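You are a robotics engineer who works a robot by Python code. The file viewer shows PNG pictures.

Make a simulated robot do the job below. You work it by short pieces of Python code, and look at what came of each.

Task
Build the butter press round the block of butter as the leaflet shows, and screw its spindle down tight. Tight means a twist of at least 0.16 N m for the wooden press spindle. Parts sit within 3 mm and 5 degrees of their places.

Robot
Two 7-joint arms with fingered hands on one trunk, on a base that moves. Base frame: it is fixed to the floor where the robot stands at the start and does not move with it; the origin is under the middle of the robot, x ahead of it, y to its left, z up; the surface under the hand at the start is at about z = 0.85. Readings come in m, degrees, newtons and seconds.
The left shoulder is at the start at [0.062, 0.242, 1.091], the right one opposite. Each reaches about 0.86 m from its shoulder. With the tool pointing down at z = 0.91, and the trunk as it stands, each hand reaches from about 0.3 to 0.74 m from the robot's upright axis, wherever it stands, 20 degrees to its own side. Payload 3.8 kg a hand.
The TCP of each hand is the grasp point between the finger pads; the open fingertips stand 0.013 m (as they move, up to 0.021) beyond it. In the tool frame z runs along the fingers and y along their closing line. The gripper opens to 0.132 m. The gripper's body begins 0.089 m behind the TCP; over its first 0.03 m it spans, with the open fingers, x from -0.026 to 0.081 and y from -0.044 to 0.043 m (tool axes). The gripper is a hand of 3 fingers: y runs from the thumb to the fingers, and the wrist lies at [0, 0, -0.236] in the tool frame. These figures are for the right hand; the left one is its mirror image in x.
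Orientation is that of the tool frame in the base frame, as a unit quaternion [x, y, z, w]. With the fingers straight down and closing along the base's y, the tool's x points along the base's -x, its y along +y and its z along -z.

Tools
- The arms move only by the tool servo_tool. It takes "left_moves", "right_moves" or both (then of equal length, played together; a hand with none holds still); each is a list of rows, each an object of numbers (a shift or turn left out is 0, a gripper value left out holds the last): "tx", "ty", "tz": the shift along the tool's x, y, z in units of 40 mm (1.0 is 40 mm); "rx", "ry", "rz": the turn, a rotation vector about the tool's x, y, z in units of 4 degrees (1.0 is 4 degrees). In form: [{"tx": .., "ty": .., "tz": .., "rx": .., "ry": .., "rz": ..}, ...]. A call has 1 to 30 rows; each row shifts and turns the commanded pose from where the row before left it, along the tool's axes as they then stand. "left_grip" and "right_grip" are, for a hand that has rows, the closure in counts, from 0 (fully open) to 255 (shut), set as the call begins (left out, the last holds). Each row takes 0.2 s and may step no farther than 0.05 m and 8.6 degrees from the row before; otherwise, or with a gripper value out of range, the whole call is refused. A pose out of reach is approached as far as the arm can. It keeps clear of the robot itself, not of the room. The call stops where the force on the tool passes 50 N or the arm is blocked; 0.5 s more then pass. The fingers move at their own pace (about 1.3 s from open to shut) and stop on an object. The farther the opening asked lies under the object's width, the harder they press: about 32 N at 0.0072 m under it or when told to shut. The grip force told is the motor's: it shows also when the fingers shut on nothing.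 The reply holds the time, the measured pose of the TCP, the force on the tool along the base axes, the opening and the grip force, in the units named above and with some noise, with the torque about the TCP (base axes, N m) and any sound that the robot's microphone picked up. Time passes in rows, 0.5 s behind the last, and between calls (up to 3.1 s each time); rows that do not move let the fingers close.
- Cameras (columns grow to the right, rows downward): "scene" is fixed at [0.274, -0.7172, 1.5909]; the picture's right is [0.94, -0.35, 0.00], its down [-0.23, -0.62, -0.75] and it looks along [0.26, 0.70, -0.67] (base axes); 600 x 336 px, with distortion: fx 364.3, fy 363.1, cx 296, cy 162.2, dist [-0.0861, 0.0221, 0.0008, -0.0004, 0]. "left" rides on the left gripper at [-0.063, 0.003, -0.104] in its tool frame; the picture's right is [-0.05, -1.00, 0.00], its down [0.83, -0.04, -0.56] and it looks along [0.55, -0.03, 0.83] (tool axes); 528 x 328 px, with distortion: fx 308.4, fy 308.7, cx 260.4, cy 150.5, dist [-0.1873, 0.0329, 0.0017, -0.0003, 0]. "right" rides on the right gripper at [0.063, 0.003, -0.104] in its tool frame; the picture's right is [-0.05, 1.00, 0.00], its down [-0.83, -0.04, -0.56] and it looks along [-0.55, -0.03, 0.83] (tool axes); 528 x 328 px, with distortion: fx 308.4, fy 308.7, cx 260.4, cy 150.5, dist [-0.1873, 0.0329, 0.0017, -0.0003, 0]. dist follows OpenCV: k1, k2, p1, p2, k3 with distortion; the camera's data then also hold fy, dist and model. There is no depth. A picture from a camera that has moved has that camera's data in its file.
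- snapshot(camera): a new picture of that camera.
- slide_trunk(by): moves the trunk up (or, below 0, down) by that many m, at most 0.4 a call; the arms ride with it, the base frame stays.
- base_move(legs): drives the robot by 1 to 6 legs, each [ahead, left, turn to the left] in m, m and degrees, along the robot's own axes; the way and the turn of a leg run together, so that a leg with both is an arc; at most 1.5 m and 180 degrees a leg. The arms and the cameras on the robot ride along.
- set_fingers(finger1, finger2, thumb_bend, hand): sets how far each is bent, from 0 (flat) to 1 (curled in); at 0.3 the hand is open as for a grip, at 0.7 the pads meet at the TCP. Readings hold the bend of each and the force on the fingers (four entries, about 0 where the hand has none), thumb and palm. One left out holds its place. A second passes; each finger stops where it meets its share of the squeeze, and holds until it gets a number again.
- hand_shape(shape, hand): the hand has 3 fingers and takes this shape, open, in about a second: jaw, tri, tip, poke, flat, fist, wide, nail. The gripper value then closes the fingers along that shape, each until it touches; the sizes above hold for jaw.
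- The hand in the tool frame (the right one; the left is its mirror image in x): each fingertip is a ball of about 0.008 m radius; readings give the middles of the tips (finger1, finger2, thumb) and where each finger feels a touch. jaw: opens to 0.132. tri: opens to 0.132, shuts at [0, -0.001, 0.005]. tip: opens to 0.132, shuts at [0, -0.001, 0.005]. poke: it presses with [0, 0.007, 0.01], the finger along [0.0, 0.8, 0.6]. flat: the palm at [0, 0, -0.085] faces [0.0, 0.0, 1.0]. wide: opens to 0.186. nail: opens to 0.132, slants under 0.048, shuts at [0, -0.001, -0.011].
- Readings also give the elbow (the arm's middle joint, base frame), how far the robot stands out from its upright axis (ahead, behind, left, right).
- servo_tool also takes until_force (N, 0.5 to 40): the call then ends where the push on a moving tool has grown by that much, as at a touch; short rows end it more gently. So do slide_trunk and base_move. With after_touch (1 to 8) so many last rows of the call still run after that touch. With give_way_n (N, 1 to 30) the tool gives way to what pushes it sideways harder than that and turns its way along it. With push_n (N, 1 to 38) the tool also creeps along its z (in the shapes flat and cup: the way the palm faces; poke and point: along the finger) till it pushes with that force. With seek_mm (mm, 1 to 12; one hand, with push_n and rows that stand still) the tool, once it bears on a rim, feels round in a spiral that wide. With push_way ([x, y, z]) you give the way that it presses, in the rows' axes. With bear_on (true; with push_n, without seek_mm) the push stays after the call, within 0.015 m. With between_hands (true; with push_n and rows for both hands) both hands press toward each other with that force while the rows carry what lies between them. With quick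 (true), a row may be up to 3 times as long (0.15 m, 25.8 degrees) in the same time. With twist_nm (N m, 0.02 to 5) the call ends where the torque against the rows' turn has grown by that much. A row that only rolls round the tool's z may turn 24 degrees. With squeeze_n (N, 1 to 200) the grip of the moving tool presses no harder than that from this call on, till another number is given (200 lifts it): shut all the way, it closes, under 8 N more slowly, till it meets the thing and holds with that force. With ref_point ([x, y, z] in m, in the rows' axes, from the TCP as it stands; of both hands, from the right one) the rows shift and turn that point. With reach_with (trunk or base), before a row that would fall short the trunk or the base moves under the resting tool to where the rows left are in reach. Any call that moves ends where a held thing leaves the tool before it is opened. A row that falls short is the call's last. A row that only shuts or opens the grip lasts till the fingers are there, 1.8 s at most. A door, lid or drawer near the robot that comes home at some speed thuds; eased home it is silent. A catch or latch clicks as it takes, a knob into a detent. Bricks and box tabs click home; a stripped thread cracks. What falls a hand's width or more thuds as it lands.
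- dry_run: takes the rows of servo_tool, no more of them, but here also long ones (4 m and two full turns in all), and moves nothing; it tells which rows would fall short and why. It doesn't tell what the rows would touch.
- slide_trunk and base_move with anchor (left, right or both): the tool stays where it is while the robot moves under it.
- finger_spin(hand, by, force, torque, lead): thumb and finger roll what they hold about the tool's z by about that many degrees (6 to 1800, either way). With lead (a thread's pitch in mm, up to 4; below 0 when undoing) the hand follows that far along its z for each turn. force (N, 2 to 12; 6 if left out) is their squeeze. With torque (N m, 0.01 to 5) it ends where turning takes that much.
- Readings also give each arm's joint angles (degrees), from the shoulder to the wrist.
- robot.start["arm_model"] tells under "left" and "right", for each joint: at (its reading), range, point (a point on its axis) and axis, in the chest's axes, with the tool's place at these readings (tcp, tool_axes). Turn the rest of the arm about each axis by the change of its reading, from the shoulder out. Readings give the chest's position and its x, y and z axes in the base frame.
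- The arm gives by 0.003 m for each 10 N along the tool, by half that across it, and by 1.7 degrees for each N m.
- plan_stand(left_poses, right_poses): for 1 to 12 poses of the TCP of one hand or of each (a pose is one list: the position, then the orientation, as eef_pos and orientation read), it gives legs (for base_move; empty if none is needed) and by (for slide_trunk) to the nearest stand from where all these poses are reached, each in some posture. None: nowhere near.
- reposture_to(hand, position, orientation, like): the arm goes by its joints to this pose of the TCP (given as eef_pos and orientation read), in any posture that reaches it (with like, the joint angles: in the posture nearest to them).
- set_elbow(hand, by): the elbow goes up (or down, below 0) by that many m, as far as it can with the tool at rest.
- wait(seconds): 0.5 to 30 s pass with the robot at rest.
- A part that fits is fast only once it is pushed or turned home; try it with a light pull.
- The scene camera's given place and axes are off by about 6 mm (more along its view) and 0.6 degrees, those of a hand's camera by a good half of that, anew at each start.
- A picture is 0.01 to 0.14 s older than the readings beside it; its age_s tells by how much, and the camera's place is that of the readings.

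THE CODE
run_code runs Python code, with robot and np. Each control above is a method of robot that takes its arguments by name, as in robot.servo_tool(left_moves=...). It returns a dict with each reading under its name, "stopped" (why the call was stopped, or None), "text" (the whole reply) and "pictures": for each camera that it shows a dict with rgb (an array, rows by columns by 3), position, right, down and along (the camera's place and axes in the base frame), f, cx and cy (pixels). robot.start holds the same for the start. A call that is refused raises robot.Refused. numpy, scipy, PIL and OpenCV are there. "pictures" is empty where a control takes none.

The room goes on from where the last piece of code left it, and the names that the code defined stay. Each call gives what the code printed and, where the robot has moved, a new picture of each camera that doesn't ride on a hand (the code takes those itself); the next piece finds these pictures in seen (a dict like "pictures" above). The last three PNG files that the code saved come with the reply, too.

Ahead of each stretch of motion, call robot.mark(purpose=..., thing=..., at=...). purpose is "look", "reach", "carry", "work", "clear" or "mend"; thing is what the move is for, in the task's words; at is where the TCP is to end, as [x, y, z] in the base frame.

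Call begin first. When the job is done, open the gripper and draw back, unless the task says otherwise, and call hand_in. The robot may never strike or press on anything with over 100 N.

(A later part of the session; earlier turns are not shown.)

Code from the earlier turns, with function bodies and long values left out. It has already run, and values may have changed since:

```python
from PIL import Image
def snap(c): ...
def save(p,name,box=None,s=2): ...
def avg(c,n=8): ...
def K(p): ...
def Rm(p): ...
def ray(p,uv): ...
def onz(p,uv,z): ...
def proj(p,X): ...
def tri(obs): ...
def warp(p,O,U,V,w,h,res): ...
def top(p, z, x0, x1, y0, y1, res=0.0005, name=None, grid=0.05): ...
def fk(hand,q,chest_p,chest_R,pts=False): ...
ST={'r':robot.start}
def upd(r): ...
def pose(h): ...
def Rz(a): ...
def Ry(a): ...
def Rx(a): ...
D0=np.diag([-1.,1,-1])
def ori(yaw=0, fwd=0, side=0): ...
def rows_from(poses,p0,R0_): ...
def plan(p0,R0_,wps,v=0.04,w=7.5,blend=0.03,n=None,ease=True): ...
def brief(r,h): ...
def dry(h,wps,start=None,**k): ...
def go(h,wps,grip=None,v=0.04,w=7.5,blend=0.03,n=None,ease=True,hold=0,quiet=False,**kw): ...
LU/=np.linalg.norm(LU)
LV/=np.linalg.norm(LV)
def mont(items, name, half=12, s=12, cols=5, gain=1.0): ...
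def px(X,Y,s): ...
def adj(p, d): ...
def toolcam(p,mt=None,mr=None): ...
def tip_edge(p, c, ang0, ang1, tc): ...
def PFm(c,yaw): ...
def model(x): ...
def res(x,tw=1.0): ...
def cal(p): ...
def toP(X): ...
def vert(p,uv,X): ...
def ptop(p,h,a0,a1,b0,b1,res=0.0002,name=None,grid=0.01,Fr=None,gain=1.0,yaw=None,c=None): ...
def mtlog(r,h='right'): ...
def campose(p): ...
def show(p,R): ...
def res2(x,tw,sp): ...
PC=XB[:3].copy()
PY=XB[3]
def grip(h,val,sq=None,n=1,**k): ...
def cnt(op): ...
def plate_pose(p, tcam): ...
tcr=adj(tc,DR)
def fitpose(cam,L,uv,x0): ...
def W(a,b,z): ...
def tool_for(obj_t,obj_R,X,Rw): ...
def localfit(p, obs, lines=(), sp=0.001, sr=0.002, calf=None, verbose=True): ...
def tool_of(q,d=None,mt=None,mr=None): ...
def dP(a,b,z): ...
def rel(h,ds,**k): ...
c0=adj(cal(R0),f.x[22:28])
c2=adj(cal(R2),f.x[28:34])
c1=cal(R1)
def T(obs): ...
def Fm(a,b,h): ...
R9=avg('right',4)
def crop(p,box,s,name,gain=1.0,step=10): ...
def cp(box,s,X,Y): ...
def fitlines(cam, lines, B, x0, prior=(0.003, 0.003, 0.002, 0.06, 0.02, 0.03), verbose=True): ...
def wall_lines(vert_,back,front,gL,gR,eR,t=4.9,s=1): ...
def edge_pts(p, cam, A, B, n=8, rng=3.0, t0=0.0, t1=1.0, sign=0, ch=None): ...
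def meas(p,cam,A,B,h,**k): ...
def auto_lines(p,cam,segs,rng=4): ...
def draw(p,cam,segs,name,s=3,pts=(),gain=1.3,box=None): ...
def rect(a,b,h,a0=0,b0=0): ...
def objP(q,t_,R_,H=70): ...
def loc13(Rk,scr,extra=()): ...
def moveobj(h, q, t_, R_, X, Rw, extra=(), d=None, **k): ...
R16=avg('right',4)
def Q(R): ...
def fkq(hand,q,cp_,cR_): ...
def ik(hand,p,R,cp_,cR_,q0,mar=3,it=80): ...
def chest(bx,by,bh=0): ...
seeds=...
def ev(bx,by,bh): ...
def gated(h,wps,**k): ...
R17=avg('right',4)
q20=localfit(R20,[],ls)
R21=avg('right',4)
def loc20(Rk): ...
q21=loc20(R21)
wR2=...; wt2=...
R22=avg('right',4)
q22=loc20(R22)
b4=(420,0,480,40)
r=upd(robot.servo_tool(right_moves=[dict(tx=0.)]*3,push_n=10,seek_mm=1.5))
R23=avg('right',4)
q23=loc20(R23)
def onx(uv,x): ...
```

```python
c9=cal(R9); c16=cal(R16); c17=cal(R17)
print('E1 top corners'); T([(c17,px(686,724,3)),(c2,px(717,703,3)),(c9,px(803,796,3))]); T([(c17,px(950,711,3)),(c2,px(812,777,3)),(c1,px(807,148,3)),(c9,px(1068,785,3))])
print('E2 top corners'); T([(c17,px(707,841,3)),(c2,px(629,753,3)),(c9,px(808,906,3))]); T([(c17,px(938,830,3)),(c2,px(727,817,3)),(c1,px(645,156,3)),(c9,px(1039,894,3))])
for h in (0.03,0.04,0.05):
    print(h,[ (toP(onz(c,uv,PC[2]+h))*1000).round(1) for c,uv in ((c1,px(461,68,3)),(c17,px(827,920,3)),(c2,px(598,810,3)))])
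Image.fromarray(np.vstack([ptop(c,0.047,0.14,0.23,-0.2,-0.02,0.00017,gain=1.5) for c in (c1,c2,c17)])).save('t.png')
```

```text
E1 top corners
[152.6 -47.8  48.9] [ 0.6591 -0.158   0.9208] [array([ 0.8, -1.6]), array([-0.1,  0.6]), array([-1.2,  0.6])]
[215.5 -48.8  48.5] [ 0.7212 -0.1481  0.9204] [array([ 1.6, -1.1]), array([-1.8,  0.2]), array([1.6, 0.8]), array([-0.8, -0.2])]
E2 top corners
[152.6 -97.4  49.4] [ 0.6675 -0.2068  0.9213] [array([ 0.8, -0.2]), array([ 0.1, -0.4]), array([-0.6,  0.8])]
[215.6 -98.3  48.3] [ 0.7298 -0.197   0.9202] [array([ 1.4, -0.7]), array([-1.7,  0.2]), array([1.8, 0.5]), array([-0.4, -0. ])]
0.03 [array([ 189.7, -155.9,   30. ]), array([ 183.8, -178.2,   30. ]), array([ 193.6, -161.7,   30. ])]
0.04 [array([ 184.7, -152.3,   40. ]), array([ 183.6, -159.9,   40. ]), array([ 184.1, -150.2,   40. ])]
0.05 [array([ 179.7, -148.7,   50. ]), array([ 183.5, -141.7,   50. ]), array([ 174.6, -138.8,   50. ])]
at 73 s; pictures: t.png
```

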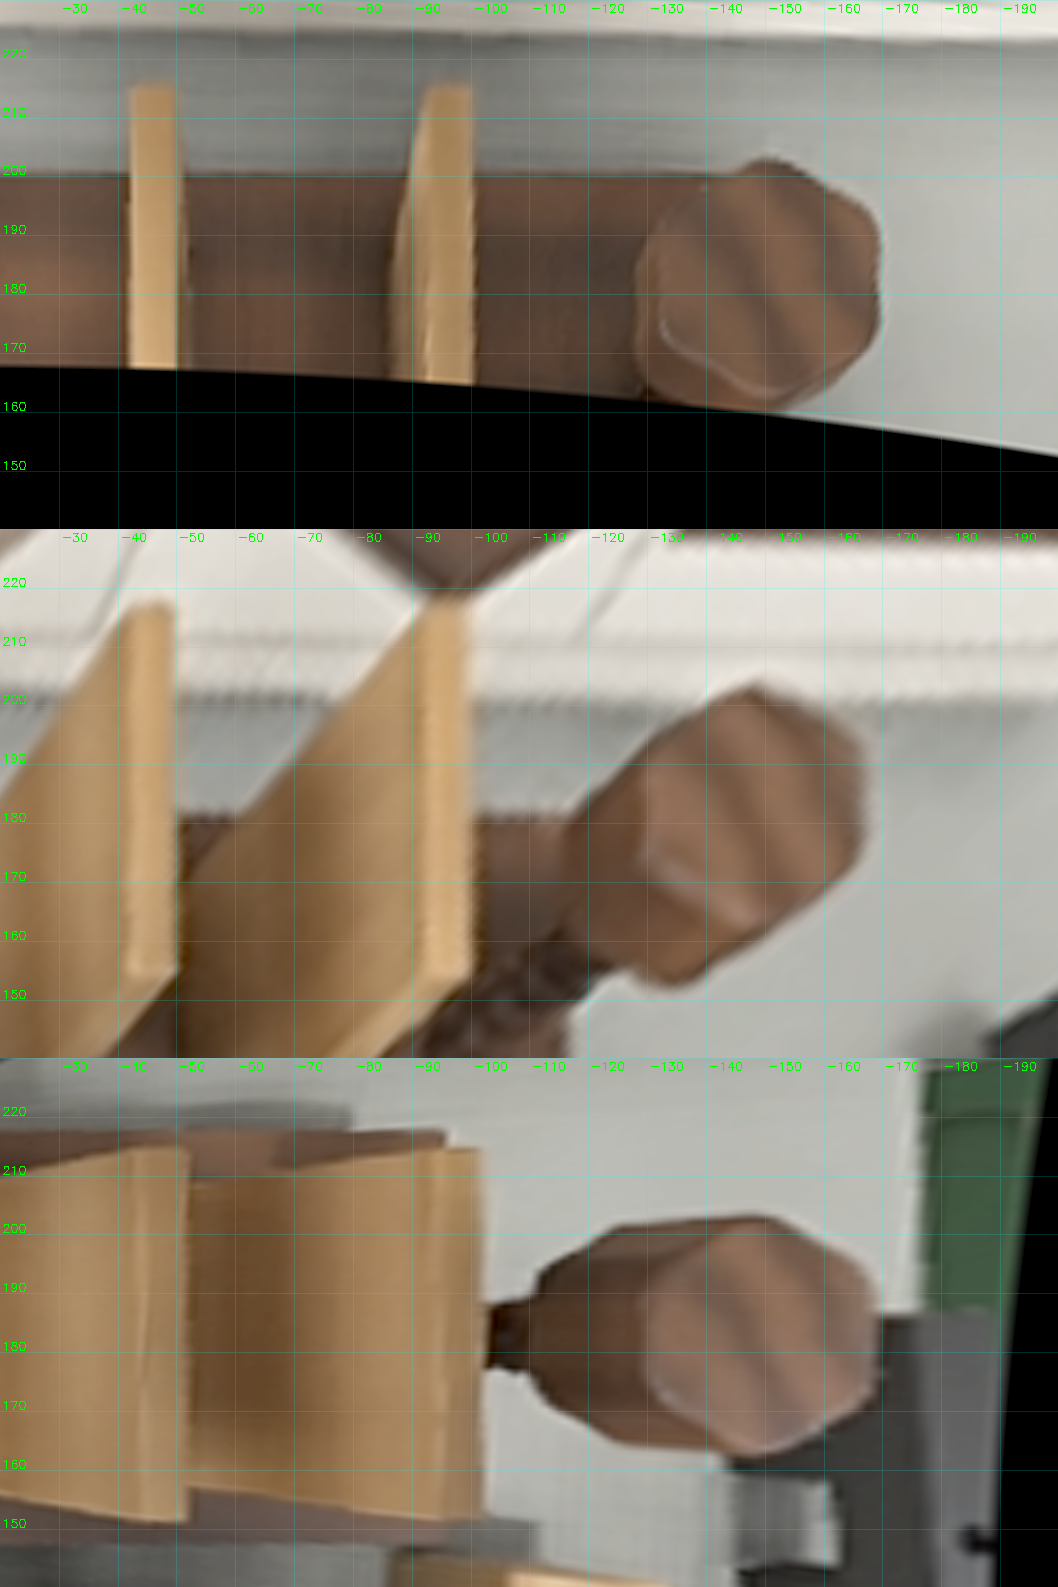

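```python
def hand_pts(op,h='right'):
    s=np.clip((op*1000/2+8-10.5)/(74.5-10.5),-0.05,1); ty=op*1000/2+8; S=[]; nm=[]
    for lab,x,sg in (('f1',12,1),('f2',-12,1),('th',0,-1)):
        J=[np.array([x,sg*ty,4.5]),np.array([x,sg*(24.5+44.5*s),-13-5*s]),np.array([x,sg*(41.5+14.5*s),-43-6*s]),np.array([x,sg*30,-95])]; rr=[8,10,12,14]
        for i in range(3):
            for t in np.linspace(0,1,4,endpoint=False): S.append(np.r_[J[i]*(1-t)+J[i+1]*t,rr[i]*(1-t)+rr[i+1]*t-(1.5 if t>0 else 0)]); nm.append(lab)
    for x in (-20,0,22):
        for y in (-37,-12,12,37):
            for z in (-96,-115,-132): S.append([x,y,z,7]); nm.append('body')
    for x in (50,76):
        for y in (-14,3,20):
            for z in (-94,-110,-126): S.append([x,y,z,6]); nm.append('cam')
    for z in (-165,-200,-236): S.append([0,0,z,46]); nm.append('wrist')
    S=np.array(S,float)/1000
    if h=='left': S[:,0]*=-1
    return S,nm
ENV={}
def boxP(name,a0,a1,b0,b1,h0,h1): ENV[name]=(Fm((a0+a1)/2,(b0+b1)/2,(h0+h1)/2),Rz(PY),np.array([a1-a0,b1-b0,h1-h0])/2000)
boxP('table',-135,330,-330,1400,-60,-22); boxP('base',-61,61,-121,121,-22,0)
for s,n in ((1,'L'),(-1,'R')):
    boxP('post'+n,-12,12,s*96.6-12,s*96.6+12,0,108); boxP('tenon'+n,-8.5,8.5,s*96.6-8.5,s*96.6+8.5,108,151)
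boxP('wallN',-38,-28,-69,69,0,70); boxP('wallF',28,38,-69,69,0,70); boxP('E1',153,215,-49,-41,-8,48); boxP('E2',153,215,-99,-91,-8,48); boxP('knob',164,204,-171,-131,20,45)
boxP('rack',136,232,-180,160,-22,-8); boxP('drawer',60,150,185,285,-22,45); boxP('flaker',-95,25,565,720,-22,135)
ENV['leaflet']=(np.array([0.868,-0.16,0.976])+np.array([0.8,0.17,-0.57])*0.01,np.array([LU,LV,np.cross(LU,LV)]).T,np.array([0.21,0.16,0.01]))
ENV['leaflet2']=(ENV['leaflet'][0]+np.array([-0.083,0.47,0]),ENV['leaflet'][1],np.array([0.22,0.16,0.01]))
def sdist(S,box):
    c,R,hs=box; q=np.abs((S[:,:3]-c)@R)-hs; return np.linalg.norm(np.maximum(q,0),axis=1)+np.minimum(q.max(1),0)-S[:,3]
def check(h,wps,op,held=None,skip=(),start=None,lim=0.02,q0=None,**k):
    p,R=pose(h) if start is None else start; k={a:b for a,b in k.items() if a in('v','w','blend')}; k['v']=k.get('v',0.04); k['w']=k.get('w',7.5)
    ps=plan(p,R,wps,**k); ps=plan(p,R,wps,**k,n=3*len(ps),ease=False); S0_,nm=hand_pts(op,h); best={}
    if held is not None: S0_=np.vstack([S0_,held]); nm=nm+['held']*len(held)
    st=ST['r']; q=st[h+'_joint angles'] if q0 is None else q0; c_=np.array(st['chest position']); R_=np.array(st['chest axes']).T; worst=0
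    for i,(x,Rr) in enumerate(ps):
        q,e,el=ik(h,x,Rr,c_,R_,q,mar=0.5); worst=max(worst,e); P=fkq(h,q,c_,R_)[2]
        arm=[np.r_[P[3]+(P[5]-P[3])*t,0.05] for t in np.linspace(0,1,7)]+[np.r_[P[1]+(P[3]-P[1])*t,0.055] for t in np.linspace(0.2,0.85,5)]
        S=np.vstack([np.c_[S0_[:,:3]@Rr.T+x,S0_[:,3]],arm]); N=nm+['fore']*7+['upper']*5
        for en,b in ENV.items():
            if en in skip: continue
            d=sdist(S,b)
            for lab in set(N):
                dd=d[[j for j,n_ in enumerate(N) if n_==lab]].min()
                if dd<(lim*2 if lab in('fore','upper') else lim) and dd<best.get((en,lab),(9,))[0]: best[(en,lab)]=(dd,i/len(ps))
    print('ik err %.1f'%(worst*1000),'q',np.round(q),'|',', '.join(f"{a}-{b} {d*1000:.0f}@{t:.2f}" for (a,b),(d,t) in sorted(best.items(),key=lambda kv:kv[1][0]))); return q
wpE=[(Fm(32,0,95),ori(PY+90)),(Fm(95,-25,120),ori(PY+55,5)),(Fm(150,-75,108),ori(PY+15,22)),(Fm(168,-94.8,88),ori(PY,30)),(Fm(168,-94.8,70),ori(PY,30))]
qe=check('right',wpE,0.022,blend=0.012)
qe=check('right',[(Fm(168,-94.8,40.7),ori(PY,30))],0.02,start=(Fm(168,-94.8,70),ori(PY,30)),q0=qe)
qe=check('right',[(Fm(-16,-54.1,97),ori(PY,30))],0.005,start=(Fm(-16,-54.1,160),ori(PY,30)),q0=qe)
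qe=check('right',[(Fm(-16,-54.1,160),ori(PY,30))],0.014,start=(Fm(-16,-54.1,97),ori(PY,30)),q0=qe)
```

```text
ik err 0.3 q [ 84.  85. -53. 111.  76. -69. -49.] | wallF-th 4@0.00, wallF-f2 8@0.00, wallF-f1 8@0.00, E2-f1 11@0.98, E2-th 15@0.98, tenonR-cam 16@0.00, knob-th 19@0.98
ik err 0.2 q [ 82.  84. -55. 111.  73. -66. -48.] | knob-th 0@0.67, E2-th 6@0.33, E1-f1 6@0.67, E2-f1 6@0.33, E2-f2 6@0.67, E1-f2 9@0.67, wallF-cam 17@0.67
ik err 8.3 q [ 31. 146. -13. 144. 101. -25. -40.] | postR-th 2@0.92, tenonR-th 7@0.25, wallN-f1 10@0.92, wallN-th 19@0.92
ik err 7.5 q [ 47. 145. -15. 142. 117. -37. -52.] | postR-th 2@0.00, tenonR-th 6@0.00, wallN-f1 15@0.00
at 73 s; pictures: none, as the robot has not moved
```

```python
st=ST['r']; c_=np.array(st['chest position']); R_=np.array(st['chest axes']).T
def oriL(yaw,lean): return Rz(PY)@Ry(-lean)@Rz(yaw)@D0   # lean>0: wrist toward the robot
def bestik(h,p,R,c_=c_,R_=R_,sd=None):
    o=[ik(h,p,R,c_,R_,s,mar=2) for s in (sd or seeds[h]+([[96,77,-55,119,100,-98,120]] if h=='right' else []))]
    return [(np.round(q).tolist(),round(e*1000,1),el.round(2).tolist()) for q,e,el in o]
for nm,p,R in (('R away',Fm(16,-54,97),oriL(0,-30)),('R away hi',Fm(16,-54,175),oriL(0,-30)),('L away',Fm(16,54,97),oriL(180,-30)),('L away hi',Fm(16,54,175),oriL(180,-30)),('pick0',Fm(168,-95,41),oriL(0,30)),('pick180',Fm(168,-45,41),oriL(180,30))):
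    print(nm,bestik('right',p,R))
for bx,by in ((0.03,0.09),(0.0,0.09),(0.03,0.14)):
    c2_,R2_=chest(bx,by); print(bx,by)
    for nm,p,R in (('R',Fm(-16,-54,97),oriL(0,30)),('L',Fm(-16,54,97),oriL(180,30)),('pick0',Fm(168,-95,41),oriL(0,30))):
        print('  ',nm,bestik('right',p,R,c2_,R2_)[::3])
```

```text
R away [([109.0, 72.0, -78.0, 93.0, 119.0, -113.0, -51.0], np.float64(0.1), [0.41, -0.36, 1.17]), ([115.0, 73.0, -86.0, 93.0, 121.0, -110.0, -53.0], np.float64(0.3), [0.41, -0.36, 1.19]), ([109.0, 72.0, -78.0, 93.0, 119.0, -113.0, -51.0], np.float64(0.0), [0.41, -0.36, 1.17]), ([109.0, 72.0, -78.0, 93.0, 119.0, -113.0, -51.0], np.float64(0.0), [0.41, -0.36, 1.17])]
R away hi [([133.0, 73.0, -100.0, 89.0, 130.0, -113.0, -57.0], np.float64(0.2), [0.4, -0.34, 1.25]), ([133.0, 73.0, -100.0, 89.0, 130.0, -113.0, -57.0], np.float64(0.0), [0.4, -0.34, 1.25]), ([133.0, 73.0, -100.0, 89.0, 130.0, -113.0, -57.0], np.float64(0.0), [0.4, -0.34, 1.25]), ([133.0, 73.0, -100.0, 89.0, 130.0, -113.0, -57.0], np.float64(0.1), [0.4, -0.34, 1.25])]
L away [([123.0, 62.0, -92.0, 96.0, 129.0, -101.0, 139.0], np.float64(0.0), [0.45, -0.3, 1.21]), ([95.0, 56.0, -48.0, 115.0, 116.0, -113.0, -170.0], np.float64(106.6), [0.45, -0.31, 1.1]), ([119.0, 61.0, -86.0, 96.0, 127.0, -103.0, 141.0], np.float64(0.0), [0.45, -0.3, 1.2]), ([105.0, 59.0, -67.0, 96.0, 120.0, -113.0, 148.0], np.float64(0.0), [0.46, -0.31, 1.14])]
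L away hi [([131.0, 62.0, -91.0, 92.0, 135.0, -109.0, 139.0], np.float64(0.0), [0.43, -0.29, 1.25]), ([103.0, 60.0, -46.0, 111.0, 126.0, -113.0, -170.0], np.float64(107.6), [0.45, -0.31, 1.14]), ([130.0, 62.0, -90.0, 92.0, 135.0, -109.0, 140.0], np.float64(0.0), [0.43, -0.29, 1.25]), ([124.0, 62.0, -80.0, 92.0, 132.0, -113.0, 144.0], np.float64(0.1), [0.44, -0.3, 1.22])]
pick0 [([104.0, 88.0, -84.0, 112.0, 76.0, -55.0, -44.0], np.float64(0.0), [0.34, -0.41, 1.18]), ([101.0, 87.0, -80.0, 112.0, 76.0, -57.0, -45.0], np.float64(0.1), [0.34, -0.42, 1.17]), ([101.0, 87.0, -81.0, 112.0, 76.0, -56.0, -45.0], np.float64(0.2), [0.34, -0.42, 1.17]), ([89.0, 86.0, -65.0, 112.0, 74.0, -62.0, -46.0], np.float64(0.2), [0.34, -0.42, 1.14])]
pick180 [([103.0, 82.0, -80.0, 115.0, 72.0, -61.0, 145.0], np.float64(0.0), [0.37, -0.4, 1.17]), ([149.0, 69.0, -145.0, 122.0, 48.0, -34.0, -170.0], np.float64(35.5), [0.39, -0.32, 1.29]), ([103.0, 82.0, -80.0, 115.0, 72.0, -60.0, 145.0], np.float64(0.1), [0.37, -0.4, 1.17]), ([84.0, 78.0, -56.0, 115.0, 68.0, -71.0, 141.0], np.float64(0.0), [0.37, -0.41, 1.11])]
0.03 0.09
   R [([111.0, 105.0, -78.0, 136.0, 82.0, -64.0, -37.0], np.float64(0.1), [0.19, -0.44, 1.2]), ([89.0, 104.0, -54.0, 136.0, 83.0, -66.0, -38.0], np.float64(0.1), [0.19, -0.45, 1.18])]
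   L [([116.0, 85.0, -76.0, 141.0, 77.0, -76.0, 167.0], np.float64(0.2), [0.29, -0.4, 1.2]), ([96.0, 81.0, -52.0, 141.0, 76.0, -86.0, 164.0], np.float64(0.3), [0.3, -0.4, 1.14])]
   pick0 [([105.0, 79.0, -81.0, 94.0, 82.0, -56.0, -55.0], np.float64(0.2), [0.32, -0.38, 1.15]), ([94.0, 77.0, -65.0, 94.0, 77.0, -63.0, -56.0], np.float64(0.1), [0.32, -0.39, 1.12])]
0.0 0.09
   R [([111.0, 101.0, -79.0, 130.0, 82.0, -64.0, -39.0], np.float64(0.1), [0.18, -0.44, 1.2]), ([90.0, 99.0, -55.0, 130.0, 82.0, -68.0, -40.0], np.float64(0.1), [0.18, -0.44, 1.17])]
   L [([115.0, 83.0, -77.0, 135.0, 76.0, -74.0, 163.0], np.float64(0.1), [0.27, -0.39, 1.19]), ([96.0, 79.0, -53.0, 135.0, 75.0, -85.0, 160.0], np.float64(0.1), [0.28, -0.39, 1.14])]
   pick0 [([105.0, 74.0, -81.0, 86.0, 84.0, -57.0, -60.0], np.float64(0.0), [0.31, -0.37, 1.15]), ([96.0, 72.0, -66.0, 85.0, 78.0, -63.0, -61.0], np.float64(0.2), [0.31, -0.37, 1.12])]
0.03 0.14
   R [([109.0, 112.0, -80.0, 133.0, 87.0, -59.0, -49.0], np.float64(0.1), [0.15, -0.4, 1.2]), ([85.0, 113.0, -56.0, 132.0, 89.0, -58.0, -49.0], np.float64(0.0), [0.14, -0.4, 1.2])]
   L [([112.0, 96.0, -75.0, 142.0, 79.0, -70.0, 157.0], np.float64(0.0), [0.23, -0.38, 1.2]), ([90.0, 93.0, -49.0, 141.0, 79.0, -78.0, 155.0], np.float64(0.1), [0.24, -0.38, 1.16])]
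   pick0 [([103.0, 83.0, -81.0, 91.0, 87.0, -54.0, -64.0], np.float64(0.0), [0.3, -0.35, 1.15]), ([91.0, 81.0, -63.0, 91.0, 82.0, -61.0, -65.0], np.float64(0.0), [0.3, -0.35, 1.12])]
at 73 s; pictures: none, as the robot has not moved
```

```python
def dry_long(h,wps):
    p,R=pose(h); r=robot.dry_run(**{h+'_moves':rows_from(wps,p,R)}); print(r['text'])
seq=[(Fm(32,0,95),oriL(90,0)),(Fm(150,-75,108),oriL(15,22)),(Fm(168,-94.8,41),oriL(0,30)),(Fm(168,-94.8,130),oriL(0,30)),(Fm(150,-40,175),Rz(-90)@oriL(0,30)),(Fm(60,30,175),Rz(-170)@oriL(0,30)),(Fm(16,54,175),oriL(180,-30)),(Fm(16,54,97),oriL(180,-30)),
(Fm(50,50,130),oriL(180,-30)),(Fm(130,-20,130),oriL(180,0)),(Fm(168,-45,80),oriL(180,30)),(Fm(168,-45,41),oriL(180,30)),(Fm(168,-45,130),oriL(180,30)),(Fm(120,-45,175),Rz(90)@oriL(180,30)),(Fm(60,-54,175),Rz(170)@oriL(180,30)),(Fm(16,-54,175),oriL(0,-30)),(Fm(16,-54,97),oriL(0,-30))]
dry_long('right',seq)
```

```text
every row is in reach
right fingertips at the last pose, as now bent (base frame): [[0.511, -0.18, 0.97], [0.532, -0.177, 0.958], [0.526, -0.199, 0.964]]
at 73 s; pictures: scene
```

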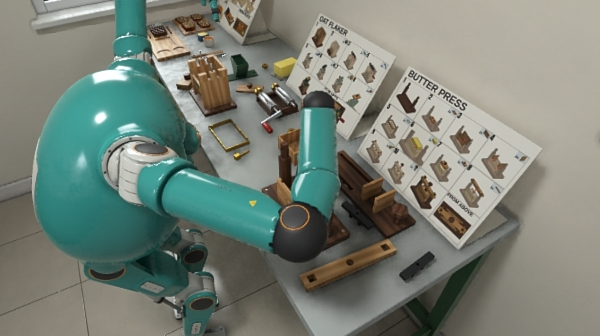

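```python
robot.mark(purpose='reach',thing='first end wall in the rack',at=list(Fm(168,-94.8,41)))
r=grip('right',cnt(0.02))
wpE=[(Fm(32,0,98),ori(PY+90)),(Fm(95,-25,122),ori(PY+55,5)),(Fm(150,-75,108),ori(PY+15,22)),(Fm(168,-94.8,88),ori(PY,30)),(Fm(168,-94.8,72),ori(PY,30))]
r=gated('right',wpE,blend=0.012,w=8)
R24=avg('right',4); save(R24,'r.png',None,3)
_=ptop(cal(R24),0.048,0.14,0.23,-0.2,-0.02,0.00013,'t.png',gain=1.3)
```

```text
right t=74.5 p=[ 0.5311 -0.1307  0.9321] yaw=99.7 fwd=-1.2 side=0.9 F=[-0.1, -0.2, -0.1] M=[-0.03, 0.0, -0.01] open=0.0197 gf=0.1 ff=[0.1, 0.1, 0.0, 0.0, 0.0, 0.0] q=[92.9, 74.9, -55.1, 119.7, 97.0, -98.0, -122.5] elb=[0.3937, -0.3871, 1.1321] stopped=None
    ["right joints allow a turn about the tool's z of: [290.0, -50.0]"]
   tips [[0.0114, 0.0188, 0.0047], [-0.0121, 0.0177, 0.005], [0.0002, -0.0195, 0.0034]]
15 every row is in reach
right fingertips at the last pose, as now bent (base frame): [[0.671, -0.185, 0.932], [0.692, -0.181, 0.944], [0.687, -0.22, 0.939]]
right t=78.0 p=[ 0.6823 -0.2011  0.9417] yaw=9.8 fwd=30.0 side=-0.1 F=[-0.4, -0.5, -0.1] M=[-0.02, 0.01, 0.01] open=0.0199 gf=0.0 ff=[0.0, 0.0, 0.0, 0.1, 0.0, 0.0] q=[83.5, 84.5, -52.0, 111.2, 75.6, -69.3, -48.8] elb=[0.3455, -0.4224, 1.1297] stopped=None
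    ["right joints allow a turn about the tool's z of: [220.0, -120.0]"]
at 78 s; pictures: scene, r.png, t.png
```

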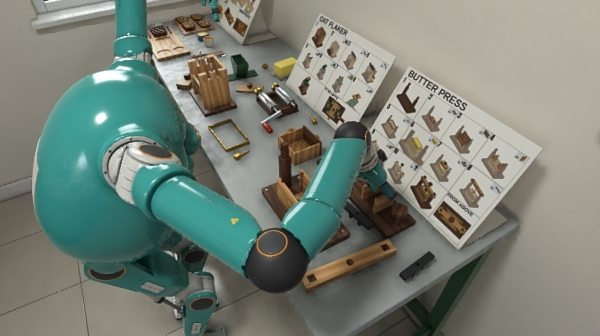

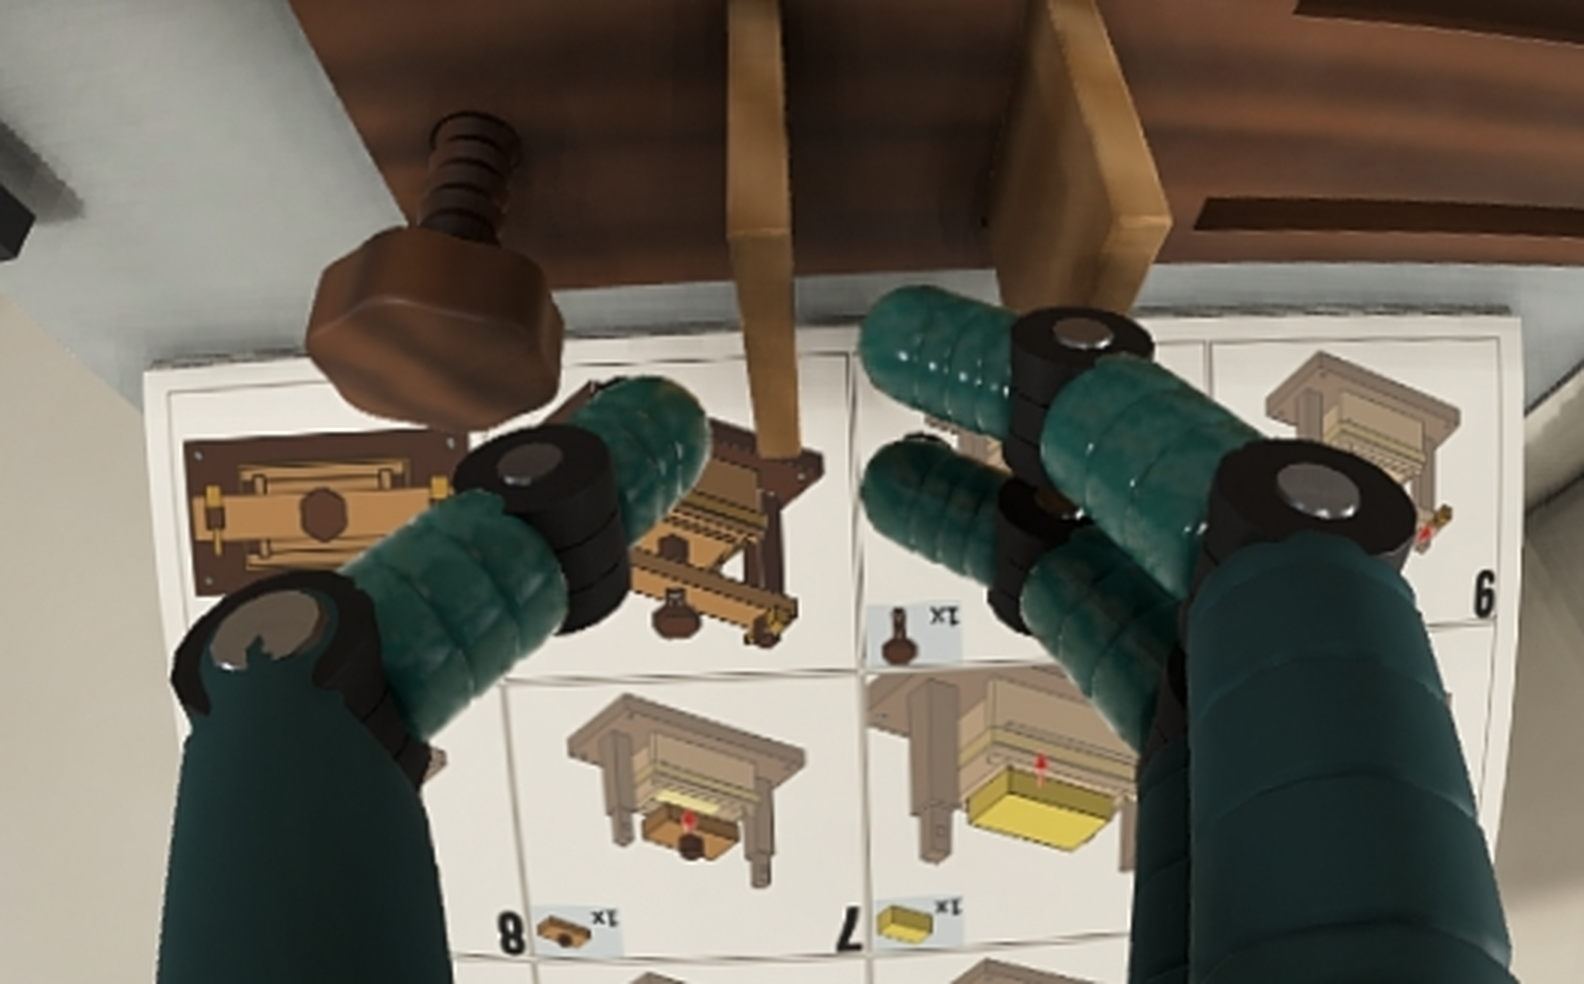

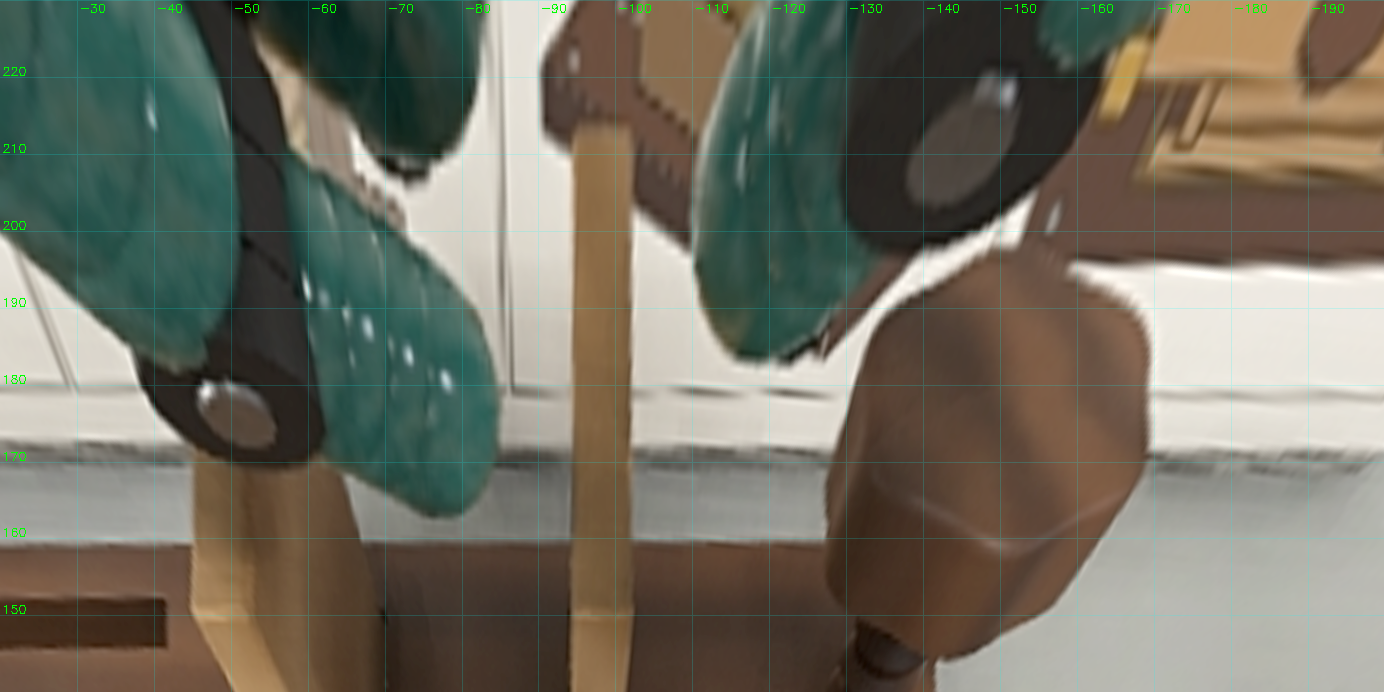

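```python
p,R=tool_of(cal(R24)); print(toP(p)*1000)
d=np.array([166.2,-98.0,41.0])-toP(p)*1000
r=rel('right',[(dP(d[0],d[1],-10),ori(PY,30)@R.T),dP(0,0,d[2]+10)],v=0.012,blend=0.005,until_force=4)
assert not r['stopped']
R25=avg('right',2)
r=grip('right',255,22)
R26=avg('right',4); save(R26,'r.png',None,3); save(R25,'r2.png',None,1.5)
```

```text
[167.87139009 -95.61795897  69.16871225]
right t=79.6 p=[ 0.6808 -0.2043  0.9139] yaw=9.8 fwd=29.9 side=-0.1 F=[0.3, 0.1, -0.4] M=[-0.01, 0.0, 0.01] open=0.0199 gf=0.1 ff=[0.1, 0.0, 0.0, 0.0, 0.0, 0.0] q=[81.9, 84.7, -55.1, 111.8, 73.1, -65.5, -47.6] elb=[0.3437, -0.4241, 1.1231] stopped=None
    ["right joints allow a turn about the tool's z of: [250.0, -120.0]"]
right t=80.9 p=[ 0.6808 -0.2042  0.9143] yaw=9.8 fwd=30.0 side=-0.1 F=[-0.5, 0.1, 0.0] M=[0.01, -0.02, 0.04] open=0.0042 gf=22.0 ff=[9.5, 9.8, 0.0, 0.1, 18.8, 0.0] q=[81.9, 84.7, -55.0, 111.8, 73.1, -65.4, -47.6] elb=[0.3437, -0.4241, 1.1231] stopped=None
    ["right joints allow a turn about the tool's z of: [250.0, -120.0]"]
   tips [[0.0122, 0.0087, 0.0048], [-0.0115, 0.0084, 0.0052], [-0.0003, -0.0103, 0.0031]]
at 81 s; pictures: scene, r.png, r2.png
```

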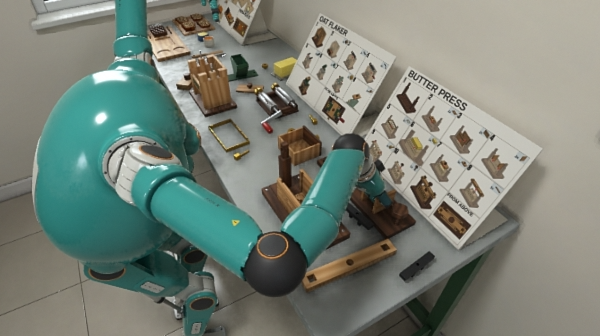

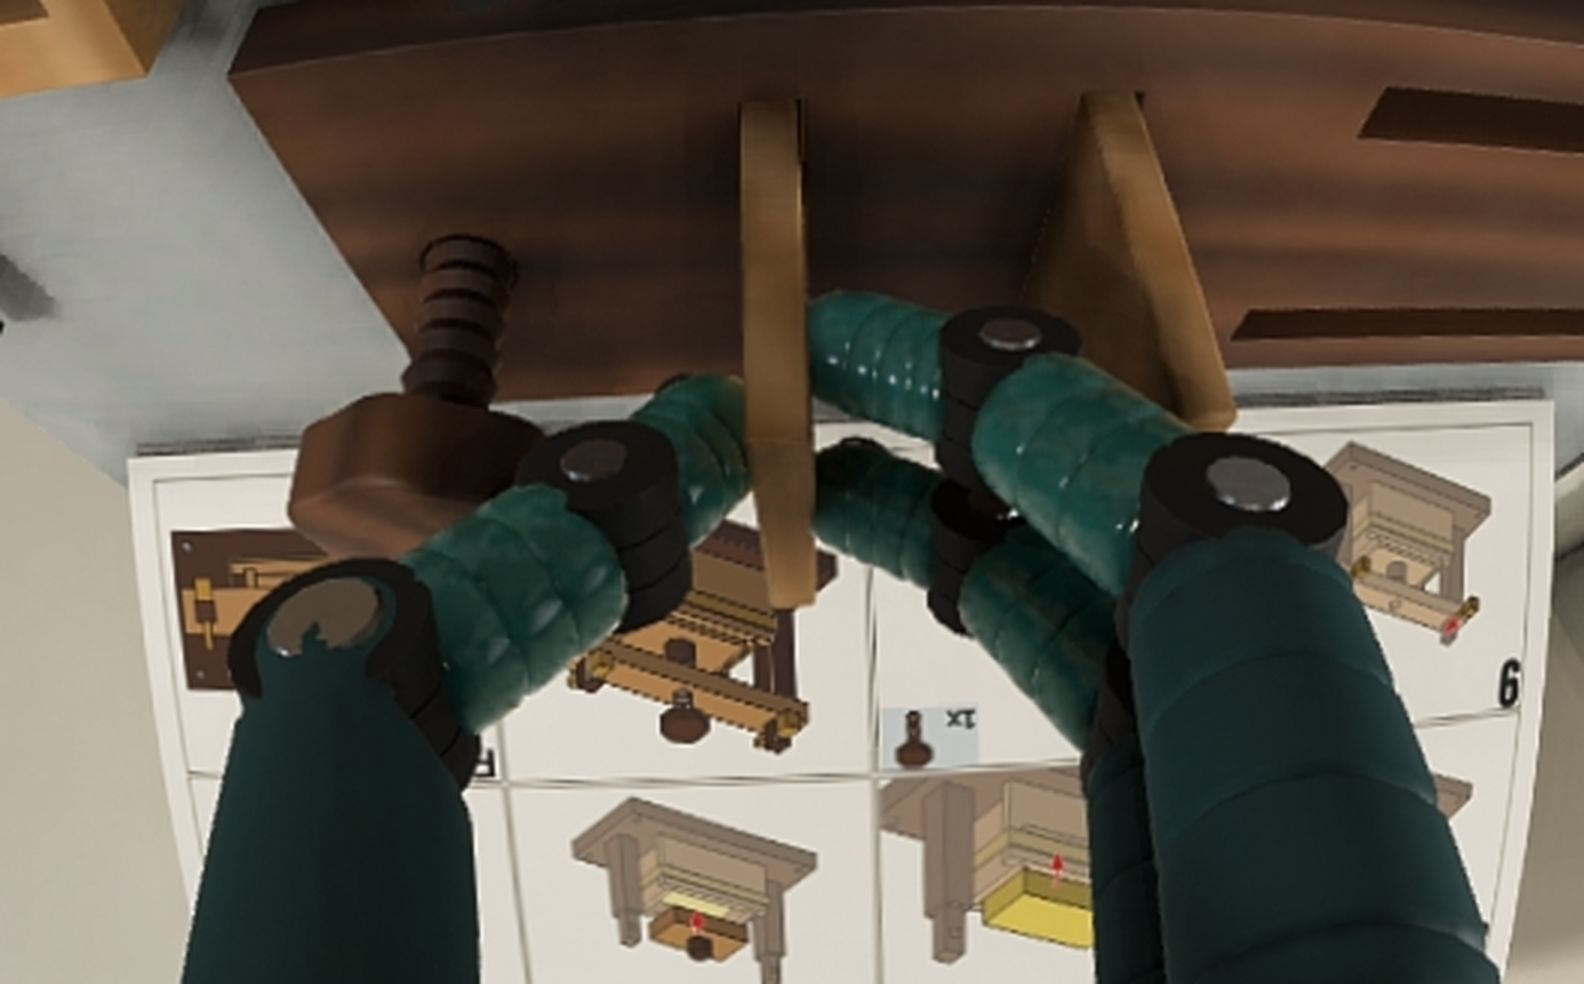

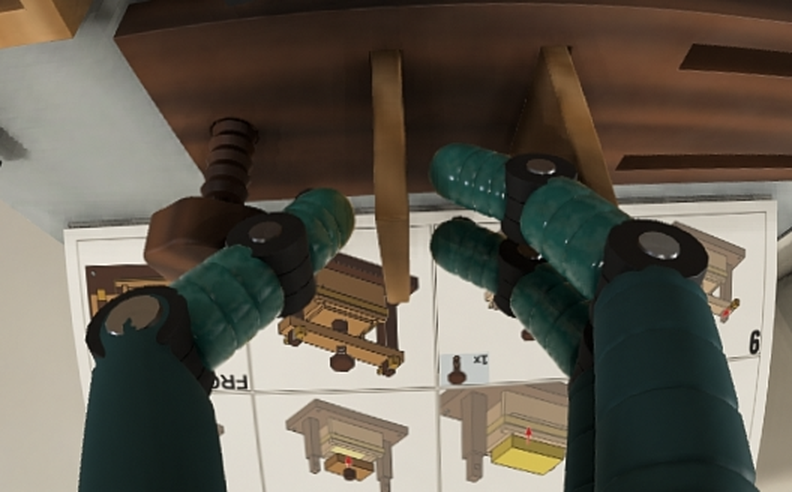

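```python
def held_box(t_,R_,dims,top=0,n=(4,2,4)):
    P=np.array([[x,y,z] for x in np.linspace(-dims[0]/2,dims[0]/2,n[0]) for y in np.linspace(-dims[1]/2,dims[1]/2,n[1]) for z in np.linspace(top-dims[2],top,n[2])])/1000
    return np.c_[P@R_.T+t_,np.zeros(len(P))]
Rt=ori(PY,30); eR0=Rt.T@Rz(PY); et0=Rt.T@dP(16,0,7)
HE=held_box(et0,eR0,(63,8,70))
p,R=pose('right'); o=toP(p)*1000
wp=[(Fm(o[0],o[1],85),None),(Fm(165,-85,125),Rz(-15)@Rt),(Fm(140,-20,150),Rz(-90)@Rt),(Fm(80,45,158),Rz(-165)@Rt),(Fm(40,54,158),Rz(-180)@Rt),(Fm(16,54,156),None),(Fm(16,54,146),None)]
qe=check('right',wp,0.005,held=HE,skip=('E2',),blend=0.012)
d=dry('right',wp,w=8,blend=0.012)
```

```text
ik err 0.3 q [ 134.   62. -100.   95.  136. -102.  136.] | rack-held -0@0.00, tenonL-th 8@0.99, wallF-held 13@0.99, wallN-held 13@0.99, knob-th 13@0.00, table-held 14@0.00, E1-f1 17@0.00
26 every row is in reach
right fingertips at the last pose, as now bent (base frame): [[0.516, -0.089, 1.008], [0.496, -0.093, 1.02], [0.504, -0.072, 1.016]]
at 81 s; pictures: scene
```

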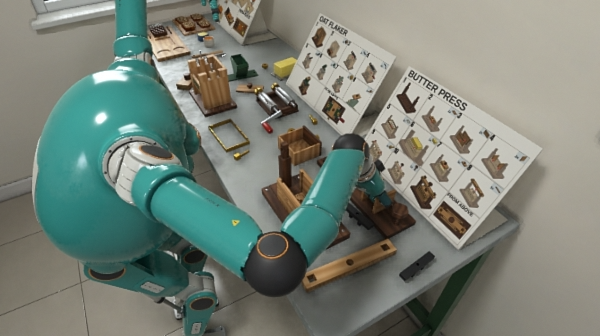

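```python
robot.mark(purpose='carry',thing='first end wall into the left grooves',at=list(Fm(16,54,90)))
r=rel('right',[dP(0,0,20)],v=0.008,until_force=6,ease=False)
assert not r['stopped']
r=go('right',wp,w=8,blend=0.012); del ENV['E2']
R27=avg('right',4); save(R27,'r.png',None,3); print(r['right_fingertips'])
```

```text
right t=82.1 p=[ 0.6803 -0.2034  0.9344] yaw=9.8 fwd=30.0 side=-0.1 F=[0.2, -0.2, -1.1] M=[-0.02, 0.02, 0.0] open=0.0042 gf=21.6 ff=[9.7, 9.7, 0.1, 0.0, 19.4, 0.0] q=[83.7, 85.2, -53.8, 111.7, 75.3, -67.7, -48.5] elb=[0.3396, -0.4195, 1.1283] stopped=None
    ["right joints allow a turn about the tool's z of: [250.0, -120.0]"]
right t=87.8 p=[ 0.5074 -0.0825  1.0184] yaw=-169.7 fwd=29.9 side=-0.3 F=[0.1, -0.1, 0.2] M=[-0.01, -0.01, 0.0] open=0.0043 gf=22.4 ff=[9.8, 9.9, 0.0, 0.1, 19.7, 0.1] q=[143.7, 59.5, -115.3, 94.3, 141.9, -96.5, 128.8] elb=[0.4238, -0.2719, 1.2917] stopped=None
    ["right joints allow a turn about the tool's z of: [60.0, -320.0]"]
[[0.0122, 0.0087, 0.0048], [-0.0115, 0.0084, 0.0052], [-0.0003, -0.0103, 0.0031]]
at 88 s; pictures: scene, r.png
```

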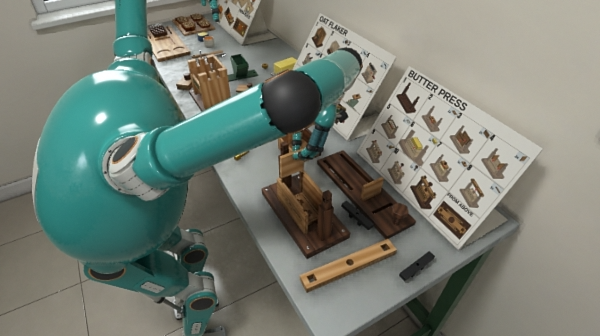

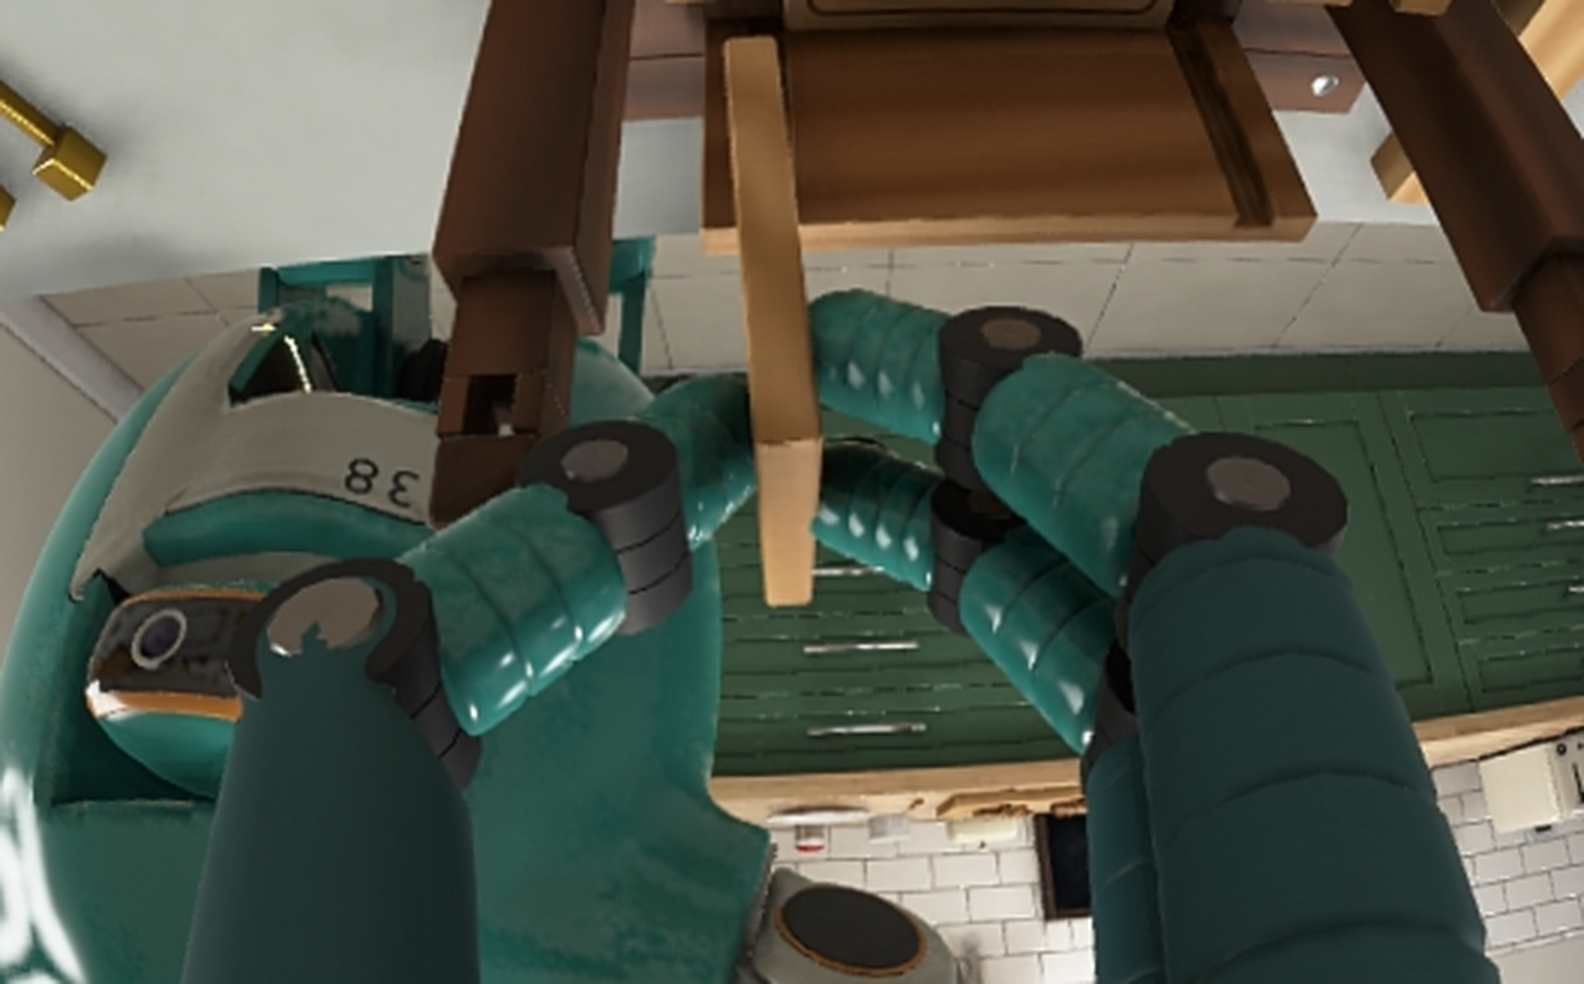

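```python
Image.fromarray(np.vstack([np.hstack([crop(R27,(210,0,280,30),11,None,gain=1.5),crop(R27,(390,0,460,30),11,None,gain=1.5)]),np.hstack([crop(R27,(220,60,290,95),11,None,gain=1.5),crop(R27,(385,55,455,90),11,None,gain=1.5)]),np.hstack([crop(R27,(230,130,300,160),11,None,gain=1.5),crop(R27,(230,180,300,210),11,None,gain=1.5)])])).save('m2.png')
```

```text
at 88 s; pictures: m2.png
```

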